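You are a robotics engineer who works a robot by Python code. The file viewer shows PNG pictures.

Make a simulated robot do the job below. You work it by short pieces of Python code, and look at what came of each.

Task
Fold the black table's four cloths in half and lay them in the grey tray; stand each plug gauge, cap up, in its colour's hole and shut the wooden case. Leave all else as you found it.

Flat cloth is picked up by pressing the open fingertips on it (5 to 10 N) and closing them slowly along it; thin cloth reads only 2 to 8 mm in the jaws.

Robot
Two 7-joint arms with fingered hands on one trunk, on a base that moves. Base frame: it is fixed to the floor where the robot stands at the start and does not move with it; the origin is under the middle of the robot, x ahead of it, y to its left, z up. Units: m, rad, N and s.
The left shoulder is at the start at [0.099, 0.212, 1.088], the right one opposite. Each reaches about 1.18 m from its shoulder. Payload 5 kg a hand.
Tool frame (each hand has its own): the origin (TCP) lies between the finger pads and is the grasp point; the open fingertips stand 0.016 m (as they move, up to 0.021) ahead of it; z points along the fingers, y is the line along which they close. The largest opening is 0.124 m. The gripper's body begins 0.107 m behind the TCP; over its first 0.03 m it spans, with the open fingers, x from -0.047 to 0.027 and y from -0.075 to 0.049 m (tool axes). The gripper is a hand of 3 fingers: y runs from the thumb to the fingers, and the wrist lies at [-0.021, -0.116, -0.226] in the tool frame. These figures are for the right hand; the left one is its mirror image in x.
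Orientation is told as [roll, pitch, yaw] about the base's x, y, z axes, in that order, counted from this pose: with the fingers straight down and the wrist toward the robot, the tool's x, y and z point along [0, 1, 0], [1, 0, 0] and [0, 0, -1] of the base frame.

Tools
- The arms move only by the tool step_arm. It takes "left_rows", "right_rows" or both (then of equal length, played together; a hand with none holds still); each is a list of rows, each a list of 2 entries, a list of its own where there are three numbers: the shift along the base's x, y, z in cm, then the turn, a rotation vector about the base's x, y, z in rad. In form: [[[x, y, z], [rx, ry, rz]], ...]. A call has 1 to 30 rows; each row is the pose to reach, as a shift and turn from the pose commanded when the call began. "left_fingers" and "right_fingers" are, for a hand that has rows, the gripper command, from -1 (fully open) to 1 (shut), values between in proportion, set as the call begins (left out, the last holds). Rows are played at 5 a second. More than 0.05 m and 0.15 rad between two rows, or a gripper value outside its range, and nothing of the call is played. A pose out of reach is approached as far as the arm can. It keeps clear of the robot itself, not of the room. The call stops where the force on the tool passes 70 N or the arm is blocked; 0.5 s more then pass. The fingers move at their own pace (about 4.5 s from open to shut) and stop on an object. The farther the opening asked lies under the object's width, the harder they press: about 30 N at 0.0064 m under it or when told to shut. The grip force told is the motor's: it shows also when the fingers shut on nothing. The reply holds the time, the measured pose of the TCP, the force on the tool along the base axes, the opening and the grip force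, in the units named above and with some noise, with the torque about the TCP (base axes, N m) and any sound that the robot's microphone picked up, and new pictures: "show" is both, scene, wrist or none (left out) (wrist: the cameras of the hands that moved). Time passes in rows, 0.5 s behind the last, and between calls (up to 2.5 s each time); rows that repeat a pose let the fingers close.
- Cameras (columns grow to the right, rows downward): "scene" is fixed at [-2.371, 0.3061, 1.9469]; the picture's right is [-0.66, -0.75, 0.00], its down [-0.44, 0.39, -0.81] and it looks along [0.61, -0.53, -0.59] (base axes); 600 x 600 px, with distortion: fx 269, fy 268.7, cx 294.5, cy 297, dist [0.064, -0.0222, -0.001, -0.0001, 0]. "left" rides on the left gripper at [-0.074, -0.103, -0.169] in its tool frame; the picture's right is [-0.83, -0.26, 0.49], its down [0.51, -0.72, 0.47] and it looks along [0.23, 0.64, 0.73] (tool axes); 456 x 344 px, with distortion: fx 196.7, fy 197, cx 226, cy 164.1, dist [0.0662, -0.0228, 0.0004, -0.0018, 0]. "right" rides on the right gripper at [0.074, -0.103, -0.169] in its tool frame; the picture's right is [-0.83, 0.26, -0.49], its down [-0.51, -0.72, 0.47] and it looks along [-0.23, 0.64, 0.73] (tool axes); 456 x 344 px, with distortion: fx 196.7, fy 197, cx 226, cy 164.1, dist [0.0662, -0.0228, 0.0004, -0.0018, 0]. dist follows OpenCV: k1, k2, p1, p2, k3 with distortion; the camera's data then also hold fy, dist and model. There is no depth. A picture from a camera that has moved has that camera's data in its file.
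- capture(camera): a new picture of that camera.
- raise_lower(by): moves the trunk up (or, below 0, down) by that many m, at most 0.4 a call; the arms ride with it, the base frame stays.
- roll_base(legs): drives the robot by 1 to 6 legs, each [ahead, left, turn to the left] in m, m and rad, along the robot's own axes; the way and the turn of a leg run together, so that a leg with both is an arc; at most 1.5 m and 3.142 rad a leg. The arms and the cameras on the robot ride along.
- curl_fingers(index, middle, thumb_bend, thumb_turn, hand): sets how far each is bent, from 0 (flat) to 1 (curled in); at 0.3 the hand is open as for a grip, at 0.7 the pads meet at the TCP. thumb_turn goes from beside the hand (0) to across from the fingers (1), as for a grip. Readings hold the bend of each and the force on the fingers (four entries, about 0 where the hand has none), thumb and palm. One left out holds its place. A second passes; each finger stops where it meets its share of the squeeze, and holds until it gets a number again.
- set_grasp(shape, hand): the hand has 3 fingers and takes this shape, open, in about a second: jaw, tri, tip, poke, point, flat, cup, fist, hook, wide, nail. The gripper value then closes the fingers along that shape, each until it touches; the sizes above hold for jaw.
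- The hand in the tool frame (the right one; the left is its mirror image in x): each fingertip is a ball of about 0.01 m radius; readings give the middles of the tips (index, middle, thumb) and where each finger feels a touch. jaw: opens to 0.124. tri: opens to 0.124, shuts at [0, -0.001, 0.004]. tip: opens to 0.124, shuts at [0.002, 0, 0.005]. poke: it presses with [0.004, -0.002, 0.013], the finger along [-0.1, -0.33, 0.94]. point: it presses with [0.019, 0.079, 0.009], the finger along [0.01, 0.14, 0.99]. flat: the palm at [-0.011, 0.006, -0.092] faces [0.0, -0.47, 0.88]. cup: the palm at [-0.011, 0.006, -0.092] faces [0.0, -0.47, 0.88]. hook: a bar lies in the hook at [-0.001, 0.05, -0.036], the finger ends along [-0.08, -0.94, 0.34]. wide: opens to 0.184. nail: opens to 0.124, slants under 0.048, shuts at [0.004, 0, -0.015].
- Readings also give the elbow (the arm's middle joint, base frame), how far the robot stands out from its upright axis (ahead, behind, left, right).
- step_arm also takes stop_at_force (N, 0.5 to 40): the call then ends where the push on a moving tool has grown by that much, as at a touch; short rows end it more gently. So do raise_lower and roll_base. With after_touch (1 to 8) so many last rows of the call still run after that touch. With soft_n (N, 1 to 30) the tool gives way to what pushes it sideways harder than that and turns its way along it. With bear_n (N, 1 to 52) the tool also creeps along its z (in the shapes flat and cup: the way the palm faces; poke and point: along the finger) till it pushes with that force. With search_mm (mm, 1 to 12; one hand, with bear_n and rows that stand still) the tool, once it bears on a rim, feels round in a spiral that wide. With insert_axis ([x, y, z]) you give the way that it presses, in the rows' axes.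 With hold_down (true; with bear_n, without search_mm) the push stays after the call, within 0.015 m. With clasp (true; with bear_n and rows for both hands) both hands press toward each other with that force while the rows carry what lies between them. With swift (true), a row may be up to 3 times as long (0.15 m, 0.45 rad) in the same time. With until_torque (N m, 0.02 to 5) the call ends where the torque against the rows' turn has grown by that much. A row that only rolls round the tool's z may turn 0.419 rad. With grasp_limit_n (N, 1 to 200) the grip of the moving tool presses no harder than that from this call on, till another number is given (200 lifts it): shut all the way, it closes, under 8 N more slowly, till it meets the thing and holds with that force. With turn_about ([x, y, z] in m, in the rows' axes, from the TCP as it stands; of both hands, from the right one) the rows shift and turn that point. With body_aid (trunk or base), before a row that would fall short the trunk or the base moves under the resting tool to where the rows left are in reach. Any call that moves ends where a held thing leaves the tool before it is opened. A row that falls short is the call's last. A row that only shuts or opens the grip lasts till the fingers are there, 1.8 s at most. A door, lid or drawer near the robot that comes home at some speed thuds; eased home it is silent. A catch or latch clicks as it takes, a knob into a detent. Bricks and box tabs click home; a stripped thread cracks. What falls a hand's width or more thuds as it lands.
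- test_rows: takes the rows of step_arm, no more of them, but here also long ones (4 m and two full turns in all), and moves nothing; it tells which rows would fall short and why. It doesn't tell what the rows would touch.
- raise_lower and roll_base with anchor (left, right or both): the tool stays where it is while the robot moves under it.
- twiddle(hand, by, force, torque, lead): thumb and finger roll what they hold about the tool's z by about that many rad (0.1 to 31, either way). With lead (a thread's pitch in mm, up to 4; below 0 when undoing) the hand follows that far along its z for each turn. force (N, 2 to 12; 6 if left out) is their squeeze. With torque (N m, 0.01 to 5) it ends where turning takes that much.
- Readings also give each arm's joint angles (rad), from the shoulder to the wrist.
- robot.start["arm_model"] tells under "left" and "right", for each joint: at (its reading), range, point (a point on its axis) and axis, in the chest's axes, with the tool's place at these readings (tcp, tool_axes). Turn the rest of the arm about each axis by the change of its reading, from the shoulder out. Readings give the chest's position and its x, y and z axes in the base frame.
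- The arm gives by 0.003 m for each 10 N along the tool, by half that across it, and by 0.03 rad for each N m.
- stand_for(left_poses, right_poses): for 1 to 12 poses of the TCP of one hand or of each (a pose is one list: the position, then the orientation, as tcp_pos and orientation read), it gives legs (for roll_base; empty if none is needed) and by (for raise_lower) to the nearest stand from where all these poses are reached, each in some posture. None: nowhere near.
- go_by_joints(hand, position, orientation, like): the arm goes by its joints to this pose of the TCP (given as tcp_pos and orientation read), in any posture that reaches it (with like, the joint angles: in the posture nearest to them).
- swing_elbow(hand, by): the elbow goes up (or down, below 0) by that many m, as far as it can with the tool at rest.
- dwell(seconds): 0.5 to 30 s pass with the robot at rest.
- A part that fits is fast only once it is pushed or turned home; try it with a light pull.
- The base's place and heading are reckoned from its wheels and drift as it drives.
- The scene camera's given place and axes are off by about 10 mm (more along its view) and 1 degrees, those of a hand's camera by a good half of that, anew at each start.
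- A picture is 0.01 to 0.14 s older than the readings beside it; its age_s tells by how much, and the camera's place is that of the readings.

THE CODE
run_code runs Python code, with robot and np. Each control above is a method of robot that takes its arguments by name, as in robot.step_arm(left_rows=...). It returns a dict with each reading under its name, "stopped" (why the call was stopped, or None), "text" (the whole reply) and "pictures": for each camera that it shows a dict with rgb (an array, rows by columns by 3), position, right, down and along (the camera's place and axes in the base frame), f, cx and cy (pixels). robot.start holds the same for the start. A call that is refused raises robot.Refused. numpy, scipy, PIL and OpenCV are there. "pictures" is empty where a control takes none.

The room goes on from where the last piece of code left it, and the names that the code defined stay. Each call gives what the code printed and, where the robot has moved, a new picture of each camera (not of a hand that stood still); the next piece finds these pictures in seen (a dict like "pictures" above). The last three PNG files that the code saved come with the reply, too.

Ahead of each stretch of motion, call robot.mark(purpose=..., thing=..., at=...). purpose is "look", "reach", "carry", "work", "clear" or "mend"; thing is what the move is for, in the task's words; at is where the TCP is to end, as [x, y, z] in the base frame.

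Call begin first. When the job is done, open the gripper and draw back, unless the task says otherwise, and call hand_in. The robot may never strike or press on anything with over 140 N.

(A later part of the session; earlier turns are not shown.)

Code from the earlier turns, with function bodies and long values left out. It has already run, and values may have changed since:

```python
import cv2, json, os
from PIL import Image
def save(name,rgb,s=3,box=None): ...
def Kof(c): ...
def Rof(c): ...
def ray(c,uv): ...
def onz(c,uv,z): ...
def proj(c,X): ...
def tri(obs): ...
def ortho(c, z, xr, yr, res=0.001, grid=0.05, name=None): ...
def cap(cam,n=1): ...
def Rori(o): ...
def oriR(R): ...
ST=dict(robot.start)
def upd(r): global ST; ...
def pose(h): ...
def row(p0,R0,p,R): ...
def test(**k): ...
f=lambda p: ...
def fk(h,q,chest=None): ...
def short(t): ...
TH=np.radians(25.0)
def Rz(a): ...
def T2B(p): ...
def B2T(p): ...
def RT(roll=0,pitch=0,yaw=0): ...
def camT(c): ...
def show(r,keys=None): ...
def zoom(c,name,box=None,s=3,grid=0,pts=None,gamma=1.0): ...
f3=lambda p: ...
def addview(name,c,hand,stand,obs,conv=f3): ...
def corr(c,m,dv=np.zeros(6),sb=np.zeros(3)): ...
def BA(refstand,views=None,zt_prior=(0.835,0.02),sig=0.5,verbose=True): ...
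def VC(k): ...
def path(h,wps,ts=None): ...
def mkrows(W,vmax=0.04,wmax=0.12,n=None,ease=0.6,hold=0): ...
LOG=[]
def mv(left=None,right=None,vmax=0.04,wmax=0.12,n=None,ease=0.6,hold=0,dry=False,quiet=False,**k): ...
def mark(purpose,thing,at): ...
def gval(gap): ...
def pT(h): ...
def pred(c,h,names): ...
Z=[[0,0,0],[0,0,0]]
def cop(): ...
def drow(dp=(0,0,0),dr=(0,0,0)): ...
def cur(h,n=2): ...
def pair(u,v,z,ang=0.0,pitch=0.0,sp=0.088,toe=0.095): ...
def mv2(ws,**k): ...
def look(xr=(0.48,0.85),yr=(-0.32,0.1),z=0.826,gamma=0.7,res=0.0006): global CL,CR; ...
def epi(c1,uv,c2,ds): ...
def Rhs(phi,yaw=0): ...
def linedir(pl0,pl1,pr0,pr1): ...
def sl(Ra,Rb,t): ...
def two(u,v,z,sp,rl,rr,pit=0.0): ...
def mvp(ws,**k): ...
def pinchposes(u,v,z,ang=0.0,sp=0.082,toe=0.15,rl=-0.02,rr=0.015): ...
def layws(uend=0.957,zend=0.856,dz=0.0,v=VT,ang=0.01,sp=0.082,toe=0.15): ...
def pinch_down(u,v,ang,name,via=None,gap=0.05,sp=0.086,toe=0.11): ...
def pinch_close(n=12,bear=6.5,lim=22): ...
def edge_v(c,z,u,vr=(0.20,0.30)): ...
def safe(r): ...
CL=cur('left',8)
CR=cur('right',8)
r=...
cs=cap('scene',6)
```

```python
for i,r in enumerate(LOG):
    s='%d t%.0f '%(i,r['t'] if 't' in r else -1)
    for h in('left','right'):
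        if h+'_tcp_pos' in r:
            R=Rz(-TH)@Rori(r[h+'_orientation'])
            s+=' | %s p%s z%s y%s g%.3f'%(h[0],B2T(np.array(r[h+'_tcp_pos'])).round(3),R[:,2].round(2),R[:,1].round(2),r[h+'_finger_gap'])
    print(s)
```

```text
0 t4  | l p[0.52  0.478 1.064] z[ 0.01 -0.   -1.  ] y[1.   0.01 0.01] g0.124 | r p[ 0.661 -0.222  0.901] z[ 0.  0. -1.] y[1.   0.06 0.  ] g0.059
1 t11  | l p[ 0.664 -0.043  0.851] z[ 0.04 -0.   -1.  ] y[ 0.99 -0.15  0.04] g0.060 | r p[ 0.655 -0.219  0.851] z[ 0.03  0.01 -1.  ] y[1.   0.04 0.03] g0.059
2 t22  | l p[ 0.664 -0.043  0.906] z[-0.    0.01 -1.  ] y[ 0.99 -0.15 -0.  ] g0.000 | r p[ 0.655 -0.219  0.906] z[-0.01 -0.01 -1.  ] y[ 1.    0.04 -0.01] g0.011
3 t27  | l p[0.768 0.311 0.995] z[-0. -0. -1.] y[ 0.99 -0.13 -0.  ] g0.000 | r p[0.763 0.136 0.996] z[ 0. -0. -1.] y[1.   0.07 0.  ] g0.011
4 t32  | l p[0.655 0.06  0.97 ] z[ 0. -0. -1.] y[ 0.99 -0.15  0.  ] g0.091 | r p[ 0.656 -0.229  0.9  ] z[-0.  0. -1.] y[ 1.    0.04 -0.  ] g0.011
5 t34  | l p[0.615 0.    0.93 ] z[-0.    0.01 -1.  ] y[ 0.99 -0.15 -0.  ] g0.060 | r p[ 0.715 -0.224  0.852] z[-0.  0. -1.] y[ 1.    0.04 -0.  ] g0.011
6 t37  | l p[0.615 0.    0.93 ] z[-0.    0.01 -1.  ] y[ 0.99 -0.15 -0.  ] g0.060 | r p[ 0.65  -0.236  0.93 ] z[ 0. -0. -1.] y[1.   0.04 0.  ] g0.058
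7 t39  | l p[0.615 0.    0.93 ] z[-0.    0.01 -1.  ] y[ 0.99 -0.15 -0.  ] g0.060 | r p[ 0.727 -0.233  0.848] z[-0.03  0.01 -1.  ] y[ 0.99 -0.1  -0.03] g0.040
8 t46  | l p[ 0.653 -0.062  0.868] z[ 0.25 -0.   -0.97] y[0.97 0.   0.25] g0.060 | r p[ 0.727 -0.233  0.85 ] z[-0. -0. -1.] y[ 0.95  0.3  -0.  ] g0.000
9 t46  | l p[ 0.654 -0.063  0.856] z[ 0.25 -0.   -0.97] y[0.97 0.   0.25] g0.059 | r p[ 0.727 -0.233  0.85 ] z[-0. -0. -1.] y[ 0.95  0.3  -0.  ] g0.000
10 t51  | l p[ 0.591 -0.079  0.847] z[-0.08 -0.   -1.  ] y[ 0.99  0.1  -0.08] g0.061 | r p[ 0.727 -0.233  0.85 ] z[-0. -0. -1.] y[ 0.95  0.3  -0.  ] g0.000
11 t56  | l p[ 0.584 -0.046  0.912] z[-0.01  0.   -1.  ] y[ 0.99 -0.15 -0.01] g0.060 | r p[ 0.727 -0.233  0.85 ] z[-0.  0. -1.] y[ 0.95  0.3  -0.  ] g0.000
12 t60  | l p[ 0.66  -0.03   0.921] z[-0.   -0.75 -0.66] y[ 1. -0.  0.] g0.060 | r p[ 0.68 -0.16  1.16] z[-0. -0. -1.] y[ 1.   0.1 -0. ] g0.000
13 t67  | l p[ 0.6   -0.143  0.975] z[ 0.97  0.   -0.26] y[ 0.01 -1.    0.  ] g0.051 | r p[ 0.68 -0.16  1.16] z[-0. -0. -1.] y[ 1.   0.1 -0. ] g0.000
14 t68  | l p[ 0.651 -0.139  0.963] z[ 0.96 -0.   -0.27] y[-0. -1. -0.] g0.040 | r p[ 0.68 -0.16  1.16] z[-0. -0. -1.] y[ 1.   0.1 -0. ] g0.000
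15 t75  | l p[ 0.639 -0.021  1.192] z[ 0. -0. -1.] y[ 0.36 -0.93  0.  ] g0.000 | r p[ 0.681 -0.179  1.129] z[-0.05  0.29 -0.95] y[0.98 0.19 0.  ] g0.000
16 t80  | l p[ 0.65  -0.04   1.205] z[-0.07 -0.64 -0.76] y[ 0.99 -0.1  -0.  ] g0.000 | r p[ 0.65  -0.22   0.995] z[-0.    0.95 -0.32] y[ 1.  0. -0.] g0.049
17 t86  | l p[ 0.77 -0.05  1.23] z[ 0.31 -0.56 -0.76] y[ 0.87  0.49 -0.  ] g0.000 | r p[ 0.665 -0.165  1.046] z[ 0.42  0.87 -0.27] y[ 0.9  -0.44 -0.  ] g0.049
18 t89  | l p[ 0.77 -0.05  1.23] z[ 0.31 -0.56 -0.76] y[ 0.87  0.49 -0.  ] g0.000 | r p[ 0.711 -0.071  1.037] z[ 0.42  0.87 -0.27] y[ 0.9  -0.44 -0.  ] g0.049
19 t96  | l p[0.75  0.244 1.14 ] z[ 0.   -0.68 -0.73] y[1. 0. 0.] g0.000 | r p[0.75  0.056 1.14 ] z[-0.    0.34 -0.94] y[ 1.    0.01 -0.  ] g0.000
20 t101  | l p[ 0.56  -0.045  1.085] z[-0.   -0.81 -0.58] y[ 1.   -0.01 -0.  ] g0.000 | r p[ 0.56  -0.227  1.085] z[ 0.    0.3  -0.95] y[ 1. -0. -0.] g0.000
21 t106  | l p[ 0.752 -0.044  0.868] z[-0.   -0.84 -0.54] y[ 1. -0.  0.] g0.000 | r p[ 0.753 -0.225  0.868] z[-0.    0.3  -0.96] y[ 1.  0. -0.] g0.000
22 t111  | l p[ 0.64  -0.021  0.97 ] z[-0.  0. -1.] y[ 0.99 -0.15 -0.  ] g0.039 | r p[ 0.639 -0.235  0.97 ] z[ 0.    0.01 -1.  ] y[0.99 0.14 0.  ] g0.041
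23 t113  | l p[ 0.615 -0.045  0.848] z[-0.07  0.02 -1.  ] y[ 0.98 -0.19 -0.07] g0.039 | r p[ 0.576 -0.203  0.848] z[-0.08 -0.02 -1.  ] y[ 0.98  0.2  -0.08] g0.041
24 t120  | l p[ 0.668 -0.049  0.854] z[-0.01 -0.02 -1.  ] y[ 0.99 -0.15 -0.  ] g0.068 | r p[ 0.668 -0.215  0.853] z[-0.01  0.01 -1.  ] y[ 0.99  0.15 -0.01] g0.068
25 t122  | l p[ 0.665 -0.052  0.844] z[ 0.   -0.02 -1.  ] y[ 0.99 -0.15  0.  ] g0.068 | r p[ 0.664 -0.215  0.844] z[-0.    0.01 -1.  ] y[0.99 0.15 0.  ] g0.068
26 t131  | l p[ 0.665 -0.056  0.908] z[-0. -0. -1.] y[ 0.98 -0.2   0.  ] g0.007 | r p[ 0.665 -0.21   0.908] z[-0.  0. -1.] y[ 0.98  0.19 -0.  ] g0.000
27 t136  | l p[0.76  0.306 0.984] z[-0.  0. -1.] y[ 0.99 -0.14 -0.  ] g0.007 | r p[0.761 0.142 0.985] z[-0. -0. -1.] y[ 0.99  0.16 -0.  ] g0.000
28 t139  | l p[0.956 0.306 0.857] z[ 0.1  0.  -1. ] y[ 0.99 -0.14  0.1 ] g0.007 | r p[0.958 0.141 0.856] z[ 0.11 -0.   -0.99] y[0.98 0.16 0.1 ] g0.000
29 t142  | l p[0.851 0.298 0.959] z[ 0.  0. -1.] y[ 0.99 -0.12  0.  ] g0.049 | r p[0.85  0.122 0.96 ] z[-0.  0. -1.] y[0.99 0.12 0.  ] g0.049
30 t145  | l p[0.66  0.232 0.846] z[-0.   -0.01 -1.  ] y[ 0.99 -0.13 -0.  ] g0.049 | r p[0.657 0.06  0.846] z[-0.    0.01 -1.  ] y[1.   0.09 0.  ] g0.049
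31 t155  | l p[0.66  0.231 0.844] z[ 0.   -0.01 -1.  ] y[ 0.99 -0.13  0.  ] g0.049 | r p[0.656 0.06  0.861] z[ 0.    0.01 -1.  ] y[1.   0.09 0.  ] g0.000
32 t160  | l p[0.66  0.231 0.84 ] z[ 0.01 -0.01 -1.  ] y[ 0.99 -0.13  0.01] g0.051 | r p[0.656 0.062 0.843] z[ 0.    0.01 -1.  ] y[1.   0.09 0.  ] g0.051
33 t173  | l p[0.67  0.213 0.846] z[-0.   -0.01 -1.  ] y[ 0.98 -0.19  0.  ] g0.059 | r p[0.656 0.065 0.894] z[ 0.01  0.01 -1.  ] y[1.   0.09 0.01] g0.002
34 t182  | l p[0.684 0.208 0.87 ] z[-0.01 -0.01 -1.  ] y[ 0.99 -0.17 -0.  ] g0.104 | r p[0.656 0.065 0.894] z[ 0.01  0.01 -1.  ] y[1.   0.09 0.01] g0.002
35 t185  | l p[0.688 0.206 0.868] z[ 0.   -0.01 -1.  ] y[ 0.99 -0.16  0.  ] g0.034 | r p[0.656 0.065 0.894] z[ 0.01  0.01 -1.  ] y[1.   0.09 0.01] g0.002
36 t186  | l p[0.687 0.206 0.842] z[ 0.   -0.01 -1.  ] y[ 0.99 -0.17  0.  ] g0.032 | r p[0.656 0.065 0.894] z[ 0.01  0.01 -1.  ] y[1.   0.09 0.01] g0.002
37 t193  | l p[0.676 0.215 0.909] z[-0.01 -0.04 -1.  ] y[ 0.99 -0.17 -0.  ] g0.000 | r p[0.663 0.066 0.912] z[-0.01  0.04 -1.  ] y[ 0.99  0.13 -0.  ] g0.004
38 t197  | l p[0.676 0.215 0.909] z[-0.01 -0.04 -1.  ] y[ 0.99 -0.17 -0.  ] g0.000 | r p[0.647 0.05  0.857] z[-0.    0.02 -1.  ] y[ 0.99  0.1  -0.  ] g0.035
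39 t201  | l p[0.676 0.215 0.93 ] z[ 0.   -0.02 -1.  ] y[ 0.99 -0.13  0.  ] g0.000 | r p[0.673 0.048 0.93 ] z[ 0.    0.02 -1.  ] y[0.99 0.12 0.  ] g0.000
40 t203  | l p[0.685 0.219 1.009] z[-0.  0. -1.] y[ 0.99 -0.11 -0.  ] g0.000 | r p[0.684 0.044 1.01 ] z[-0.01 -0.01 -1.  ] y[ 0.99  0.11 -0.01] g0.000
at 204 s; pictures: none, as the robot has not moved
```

```python
mark('mend','pink cloth: let it hang from the left hand to take its right edge anew',(0.68,0.05,0.93))
L=[((0.683,0.215,1.07),RT(0,0,-0.08)),((0.68,0.20,1.135),RT(0,0,-0.03))]
Rr=[((0.682,0.060,0.985),RT(0.55,0,0.06)),((0.68,0.125,0.965),RT(1.15,0,0.0))]
mv(left=L,right=Rr,dry=True,wmax=0.14)
r=mv(left=L,right=Rr,wmax=0.14); safe(r)
look(xr=(0.55,0.9),yr=(-0.05,0.35),res=0.0006)
```

```text
11 rows every row is in reach
t 206.4 stopped: None
left T [0.68   0.2003 1.1355] ori [-0.    -0.002 -0.029] F [-0.3  0.4 -0.1] gap 0.0002 grip 15.9 ff [0.0, 0.0, 0.1, 0.0, 0.1, 0.0] elbow [0.39 0.61 1.23]
right T [0.6808 0.1252 0.9647] ori [ 1.154e+00  2.000e-03 -1.000e-03] F [ 1.7 -0.  -1. ] gap 0.0 grip 14.9 ff [0.1, 0.1, 0.0, 0.0, 0.0, 0.0] elbow [ 0.4  -0.48  0.89]
base T [-0.003  0.048] 0.0087
  > left joints allow a turn about the tool's z of: [3.142, -1.396]
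  > right joints allow a turn about the tool's z of: [1.745, -6.283]
at 207 s; pictures: scene, right, left, a.png, b.png, c.png
```

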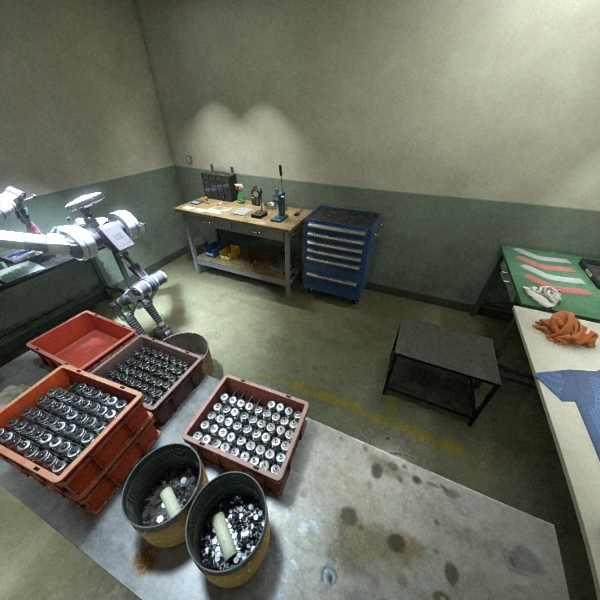

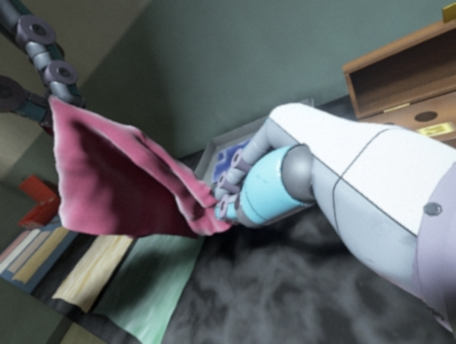

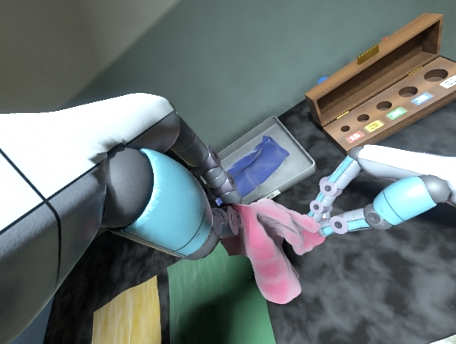

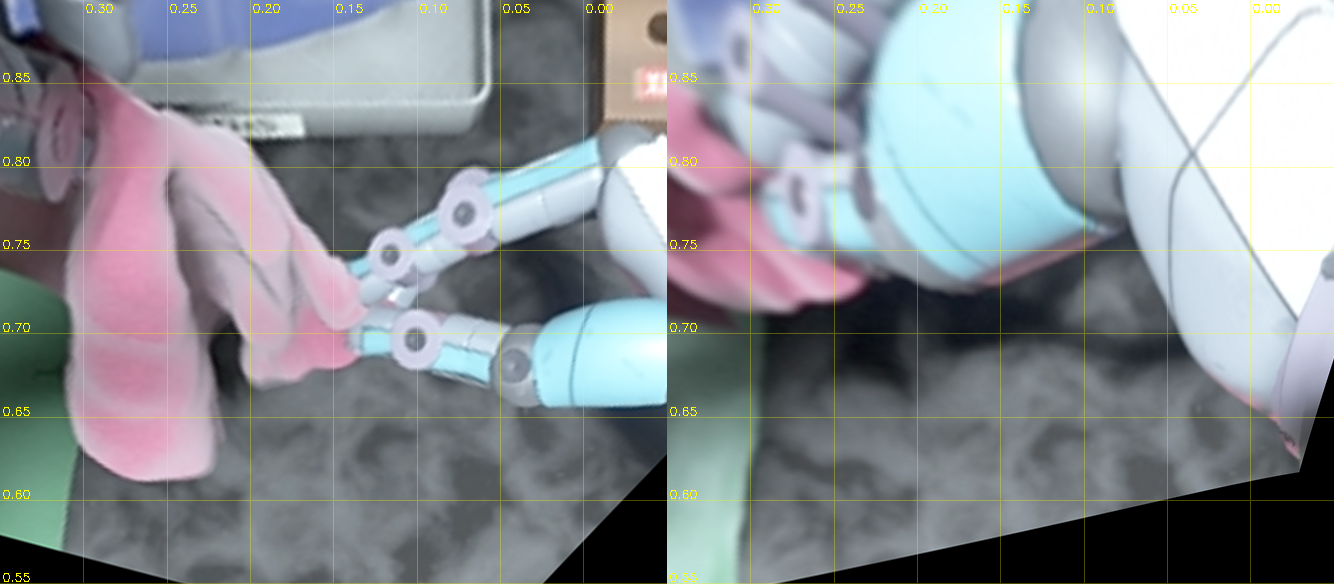

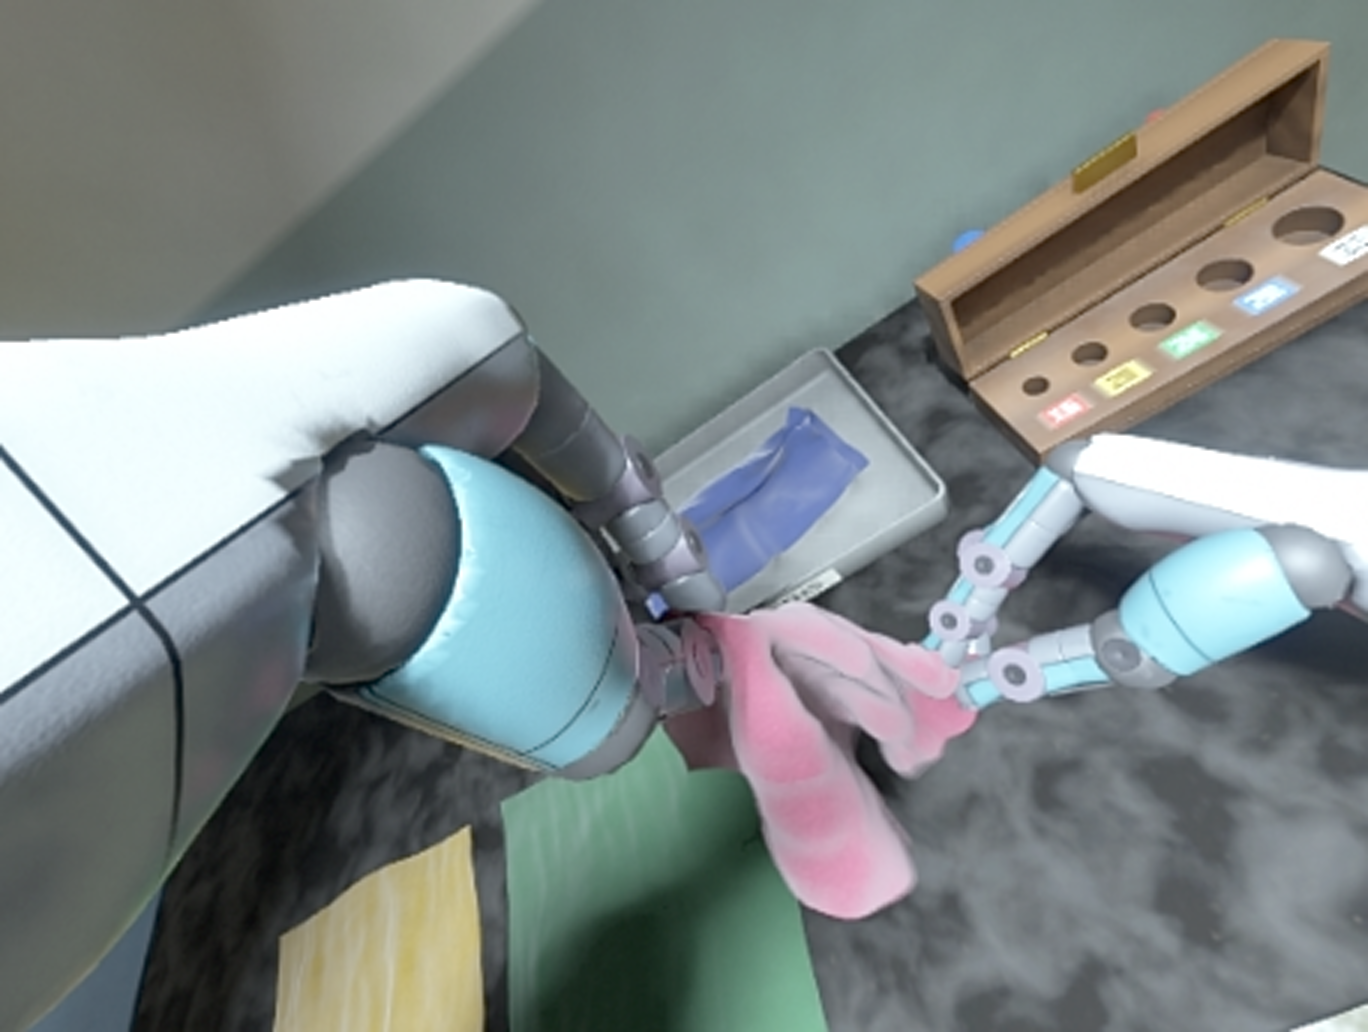

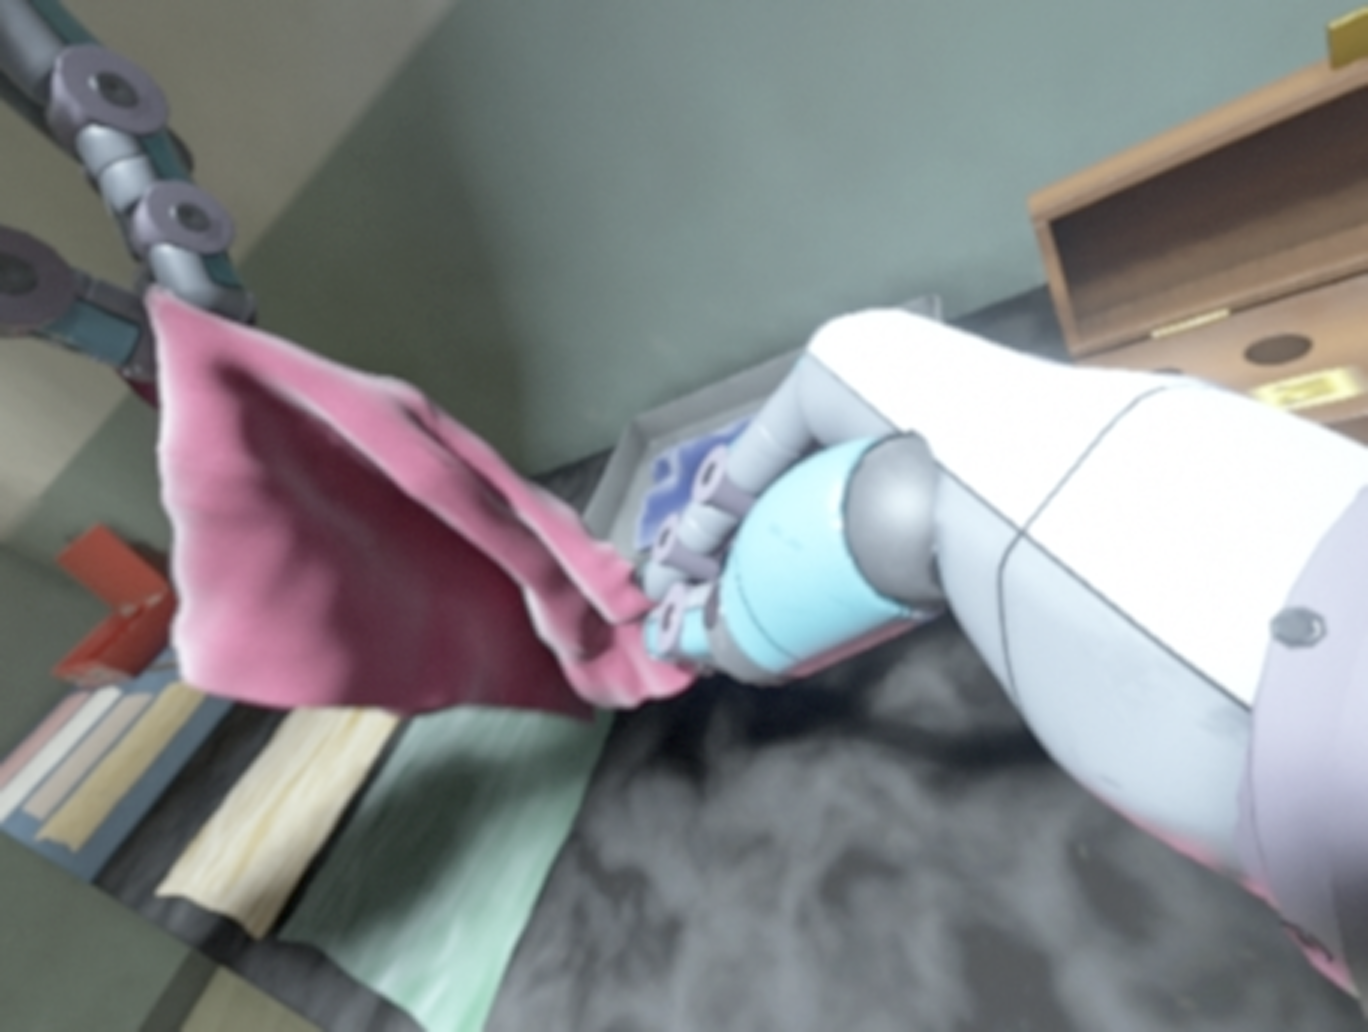

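```python
CG1=CL
mark('mend','pink cloth: let go of the skewed pinch',(0.675,0.075,0.945))
r=robot.step_arm(right_rows=[Z],right_fingers=gval(0.03)); upd(r)
r=mv(right=[((0.675,0.075,0.945),RT(1.2,0,0.0))],n=4,right_fingers=gval(0.045))
look(xr=(0.55,0.9),yr=(-0.05,0.35),res=0.0006)
```

```text
t 209.1 stopped: None
left T [0.6797 0.2001 1.1359] ori [-0.    -0.002 -0.029] F [-0.2  0.3 -0.1] gap 0.0002 grip 15.6 ff [0.0, 0.1, 0.0, 0.0, 0.0, 0.0] elbow [0.39 0.61 1.23]
right T [0.675  0.0738 0.9447] ori [ 1.199 -0.004 -0.003] F [ 1.8  0.  -0.7] gap 0.0419 grip 0.1 ff [0.0, 0.0, 0.0, 0.0, 0.0, 0.1] elbow [ 0.35 -0.52  0.9 ]
base T [-0.003  0.048] 0.0087
  > right joints allow a turn about the tool's z of: [1.92, -6.283]
at 209 s; pictures: scene, right, a.png, b.png, c.png
```

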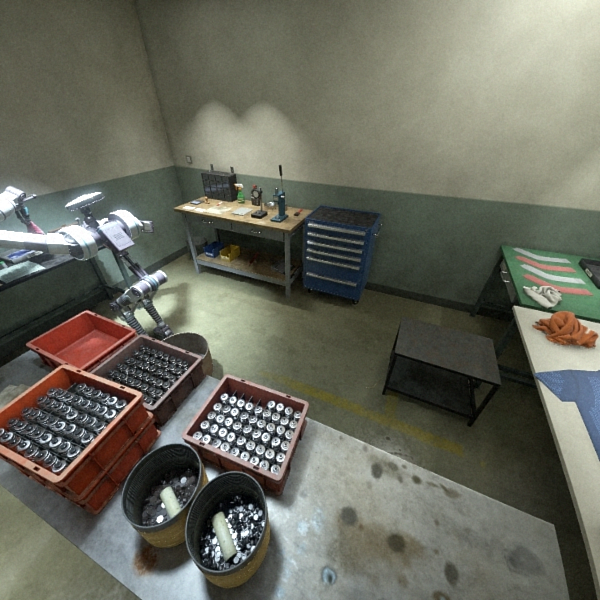

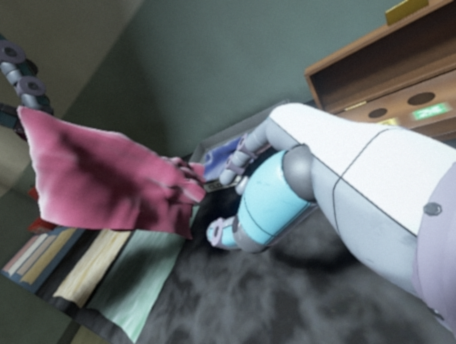

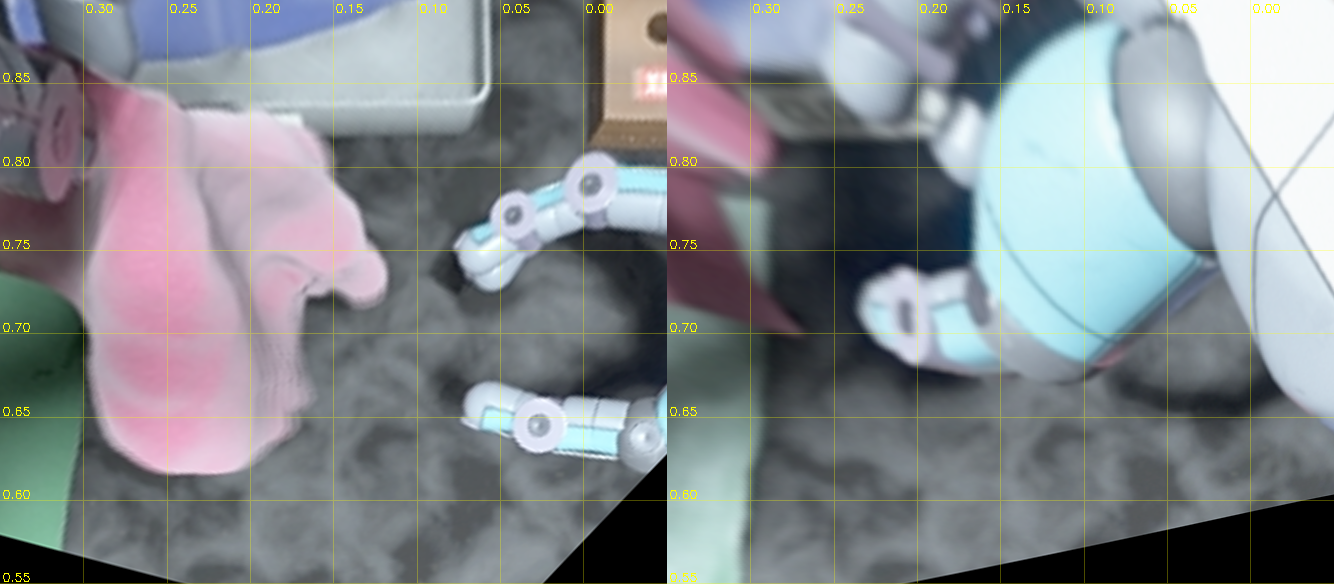

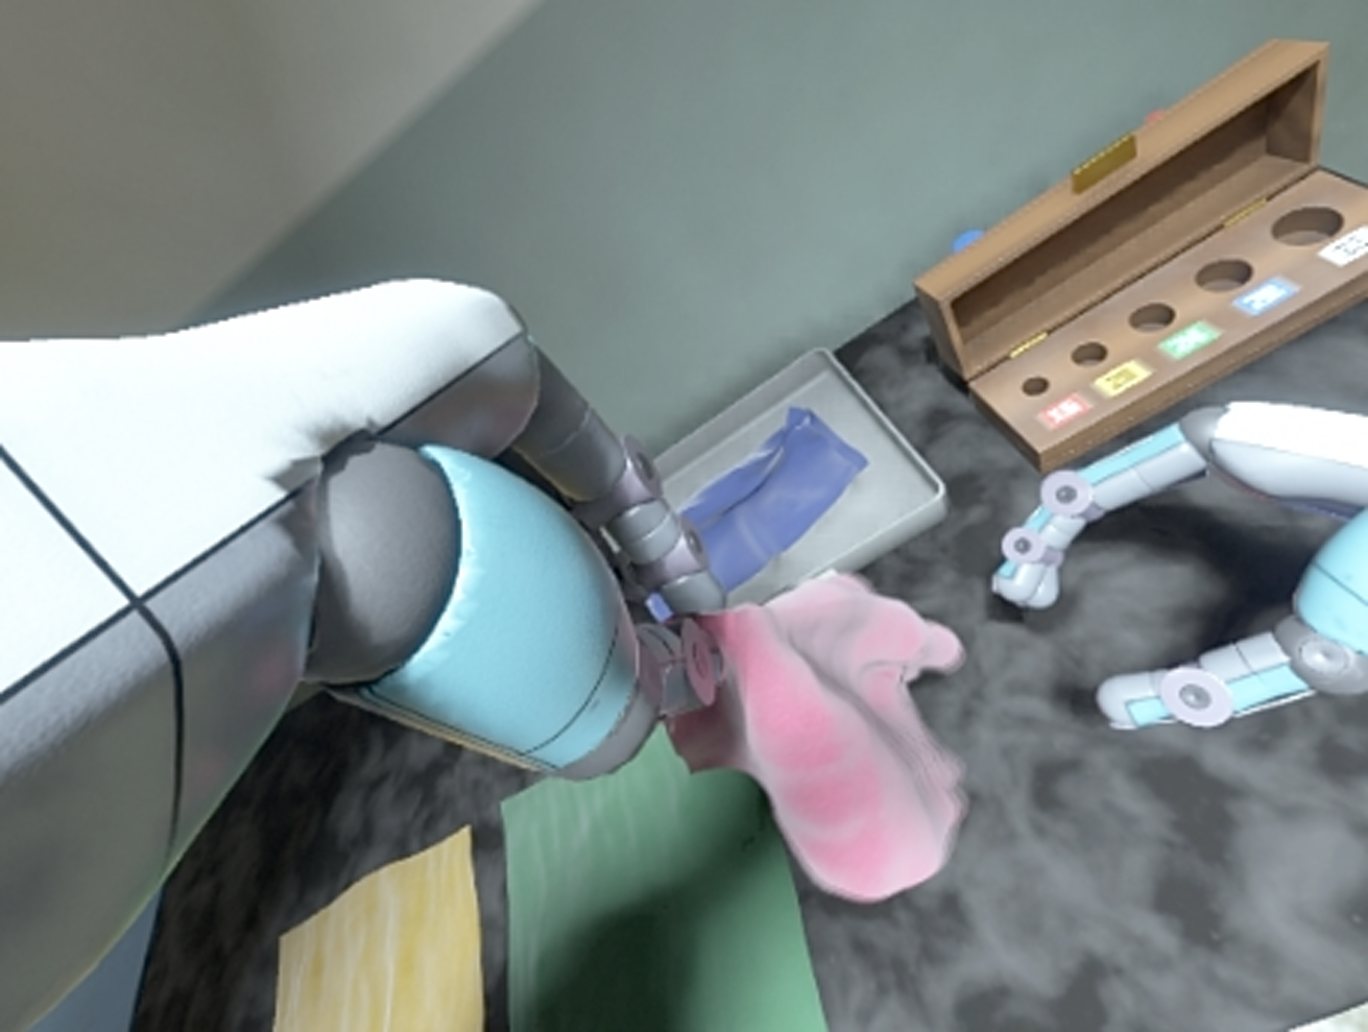

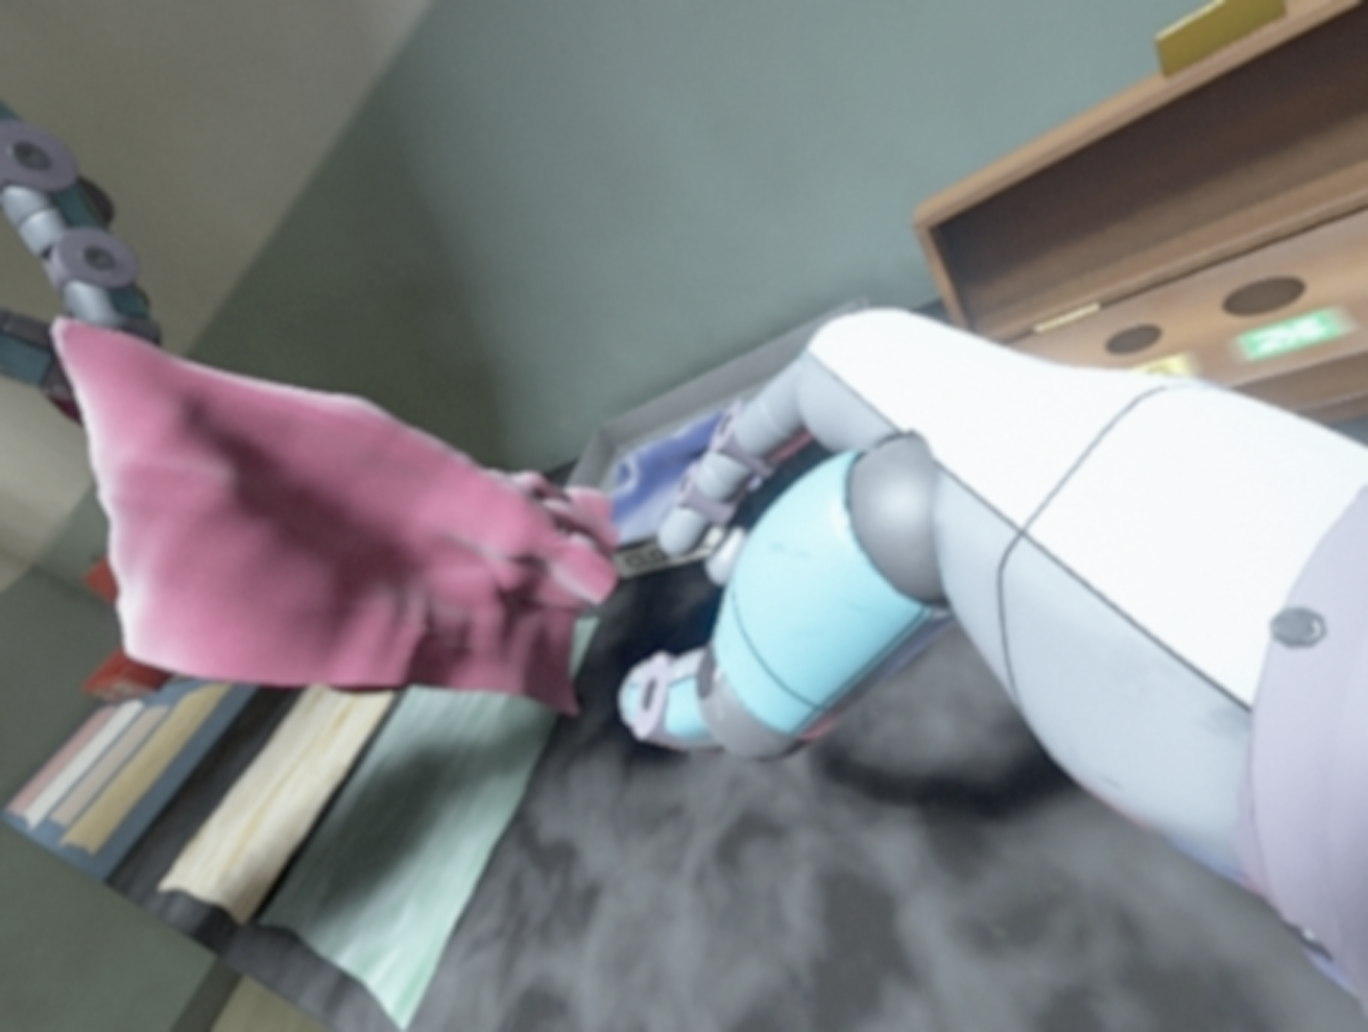

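```python
CL=cur('left',6); CR=cur('right',6)
zoom(CL,'b.png',box=(215,170,345,310),s=9,gamma=0.8,grid=10); zoom(CR,'c.png',box=(90,110,240,250),s=9,gamma=0.7,grid=10)
cs=cap('scene',6); zoom(cs,'a.png',box=(0,190,90,280),s=12,gamma=0.8)
print(CL['position'],CR['position'])
```

```text
[0.58370817 0.13261786 1.29408697] [ 0.56068428 -0.06630413  1.08036461]
at 212 s; pictures: b.png, c.png, a.png
```

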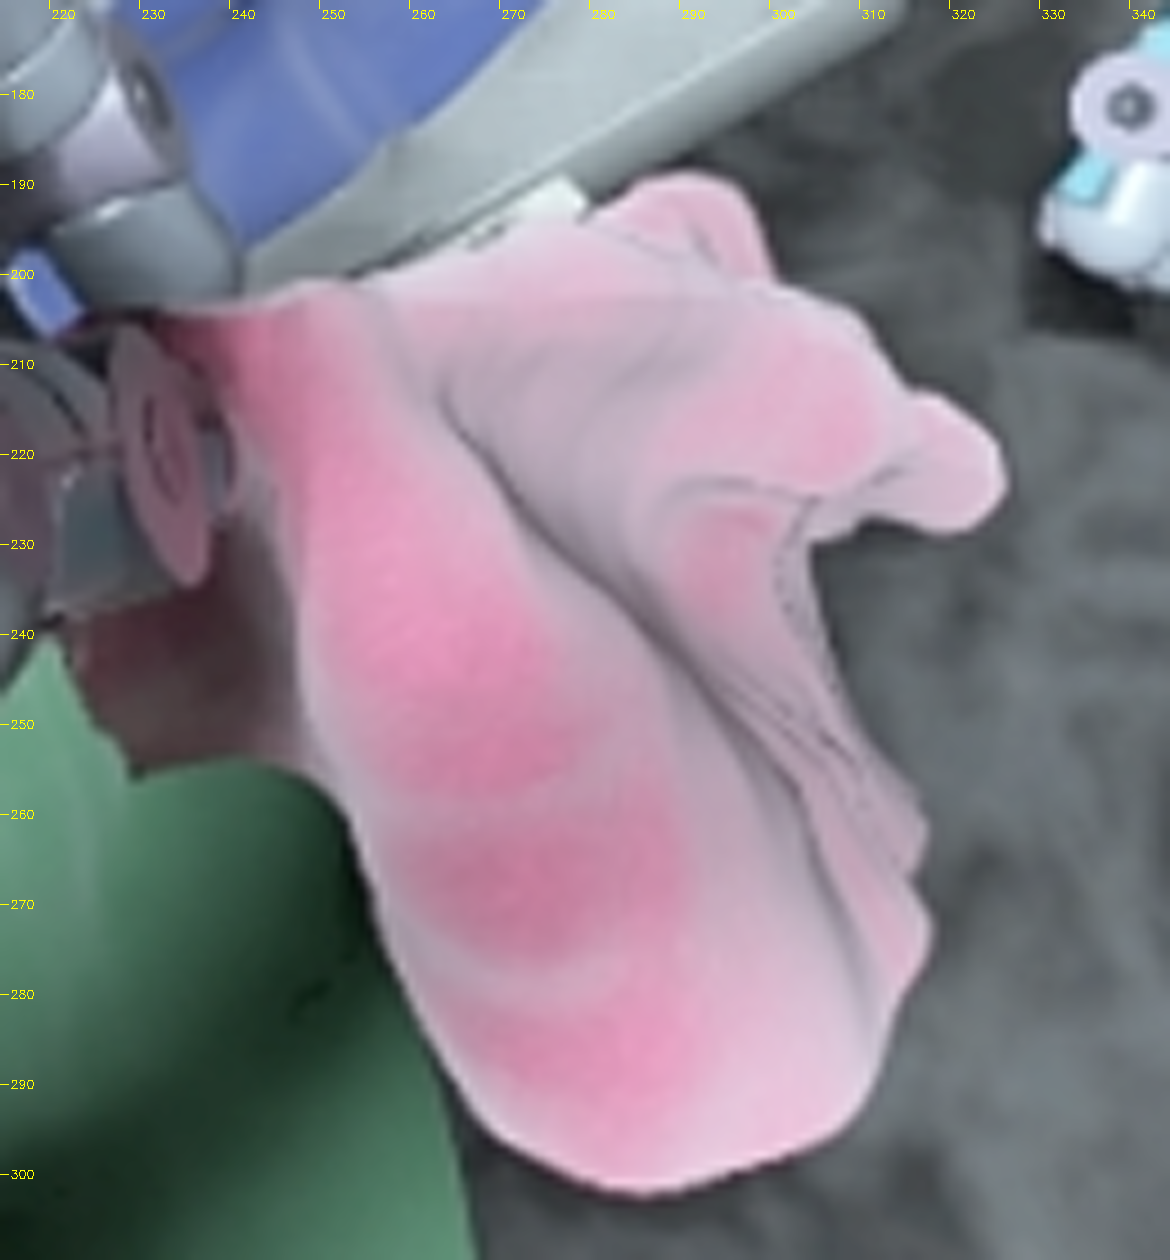

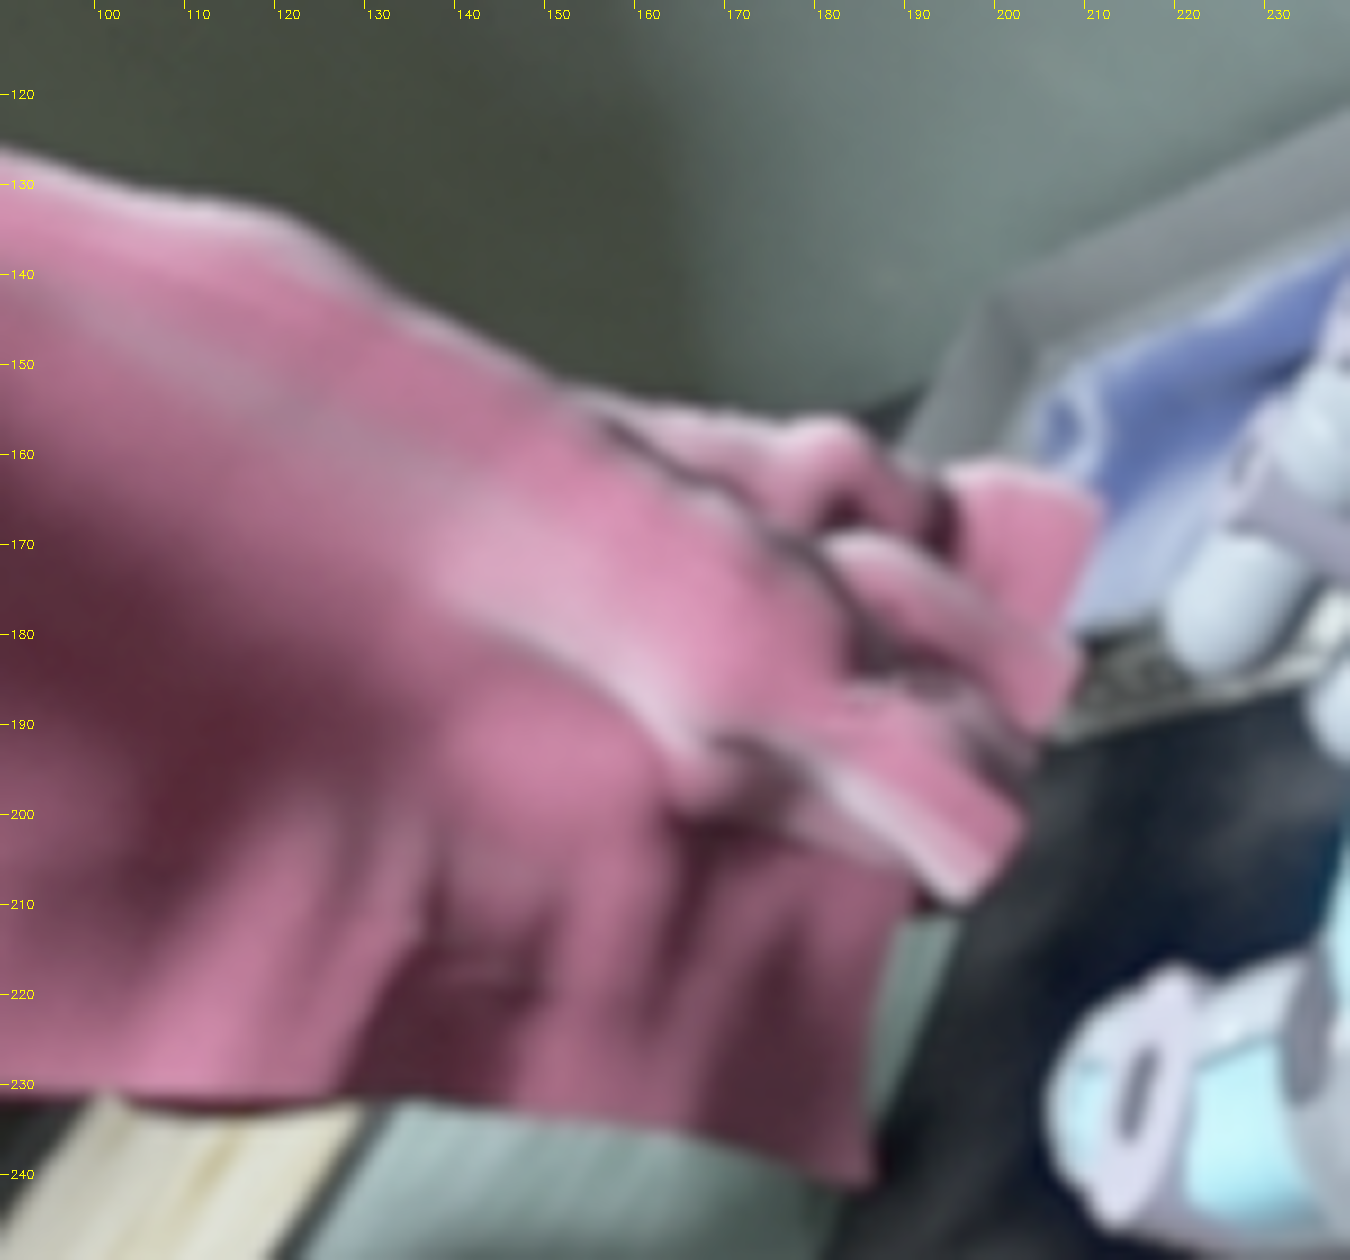

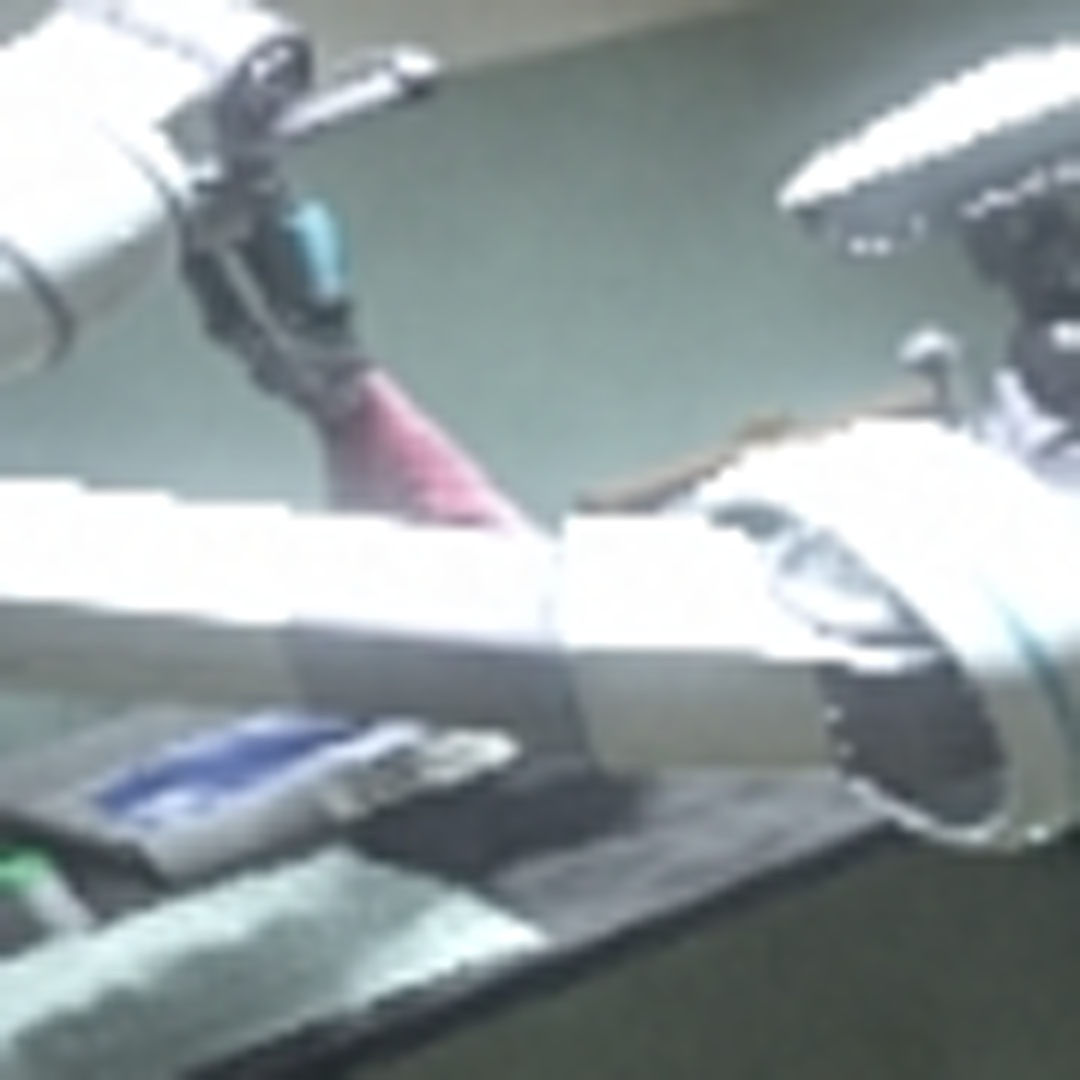

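```python
PR={'NR':(186,241),'valley0':(190,208),'r1a':(196,210),'r1b':(203,201),'r2a':(205,191),'r2b':(209,182),'l3a':(212,165),'l3b':(197,161),'bump':(182,156),'hem':(165,236),'hem2':(127,232),'elbow':(166,199)}
im=zoom(CL,None,box=(215,170,345,310),s=9,gamma=0.8,grid=10)
cols=[(255,0,0),(0,255,0),(0,0,255),(255,255,0),(0,255,255),(255,0,255),(255,128,0),(255,255,255),(0,0,0),(128,0,0),(0,128,0),(0,0,128)]
for (n,p),col in zip(PR.items(),cols):
    o,d=ray(CR,p); pts=[o+d*(v-o[1])/d[1] for v in np.arange(0.11,0.23,0.01)]
    uv=proj(CL,pts); q=((uv-[215,170]+.5)*9).astype(int)
    cv2.polylines(im,[q.reshape(-1,1,2)],False,col,1)
    for k,qq in enumerate(q):
        cv2.circle(im,tuple(int(x) for x in qq),3 if k!=4 else 6,col,-1)
    cv2.putText(im,n,tuple(int(x) for x in q[1]),0,0.6,col,2)
    print(n,[np.round(pts[k],3).tolist() for k in(2,4,6)])
Image.fromarray(im).save('b.png')
```

```text
NR [[0.635, 0.13, 0.938], [0.642, 0.15, 0.924], [0.65, 0.17, 0.909]]
valley0 [[0.67, 0.13, 0.952], [0.681, 0.15, 0.939], [0.693, 0.17, 0.926]]
r1a [[0.673, 0.13, 0.942], [0.685, 0.15, 0.928], [0.696, 0.17, 0.914]]
r1b [[0.69, 0.13, 0.937], [0.704, 0.15, 0.923], [0.717, 0.17, 0.908]]
r2a [[0.705, 0.13, 0.941], [0.72, 0.15, 0.926], [0.734, 0.17, 0.912]]
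r2b [[0.721, 0.13, 0.94], [0.738, 0.15, 0.926], [0.754, 0.17, 0.912]]
l3a [[0.75, 0.13, 0.947], [0.769, 0.15, 0.933], [0.788, 0.17, 0.92]]
l3b [[0.734, 0.13, 0.973], [0.752, 0.15, 0.962], [0.769, 0.17, 0.952]]
bump [[0.722, 0.13, 0.997], [0.738, 0.15, 0.988], [0.754, 0.17, 0.979]]
hem [[0.627, 0.13, 0.966], [0.633, 0.15, 0.955], [0.64, 0.17, 0.943]]
hem2 [[0.612, 0.13, 1.004], [0.617, 0.15, 0.997], [0.623, 0.17, 0.989]]
elbow [[0.66, 0.13, 0.987], [0.671, 0.15, 0.977], [0.681, 0.17, 0.967]]
at 212 s; pictures: b.png
```

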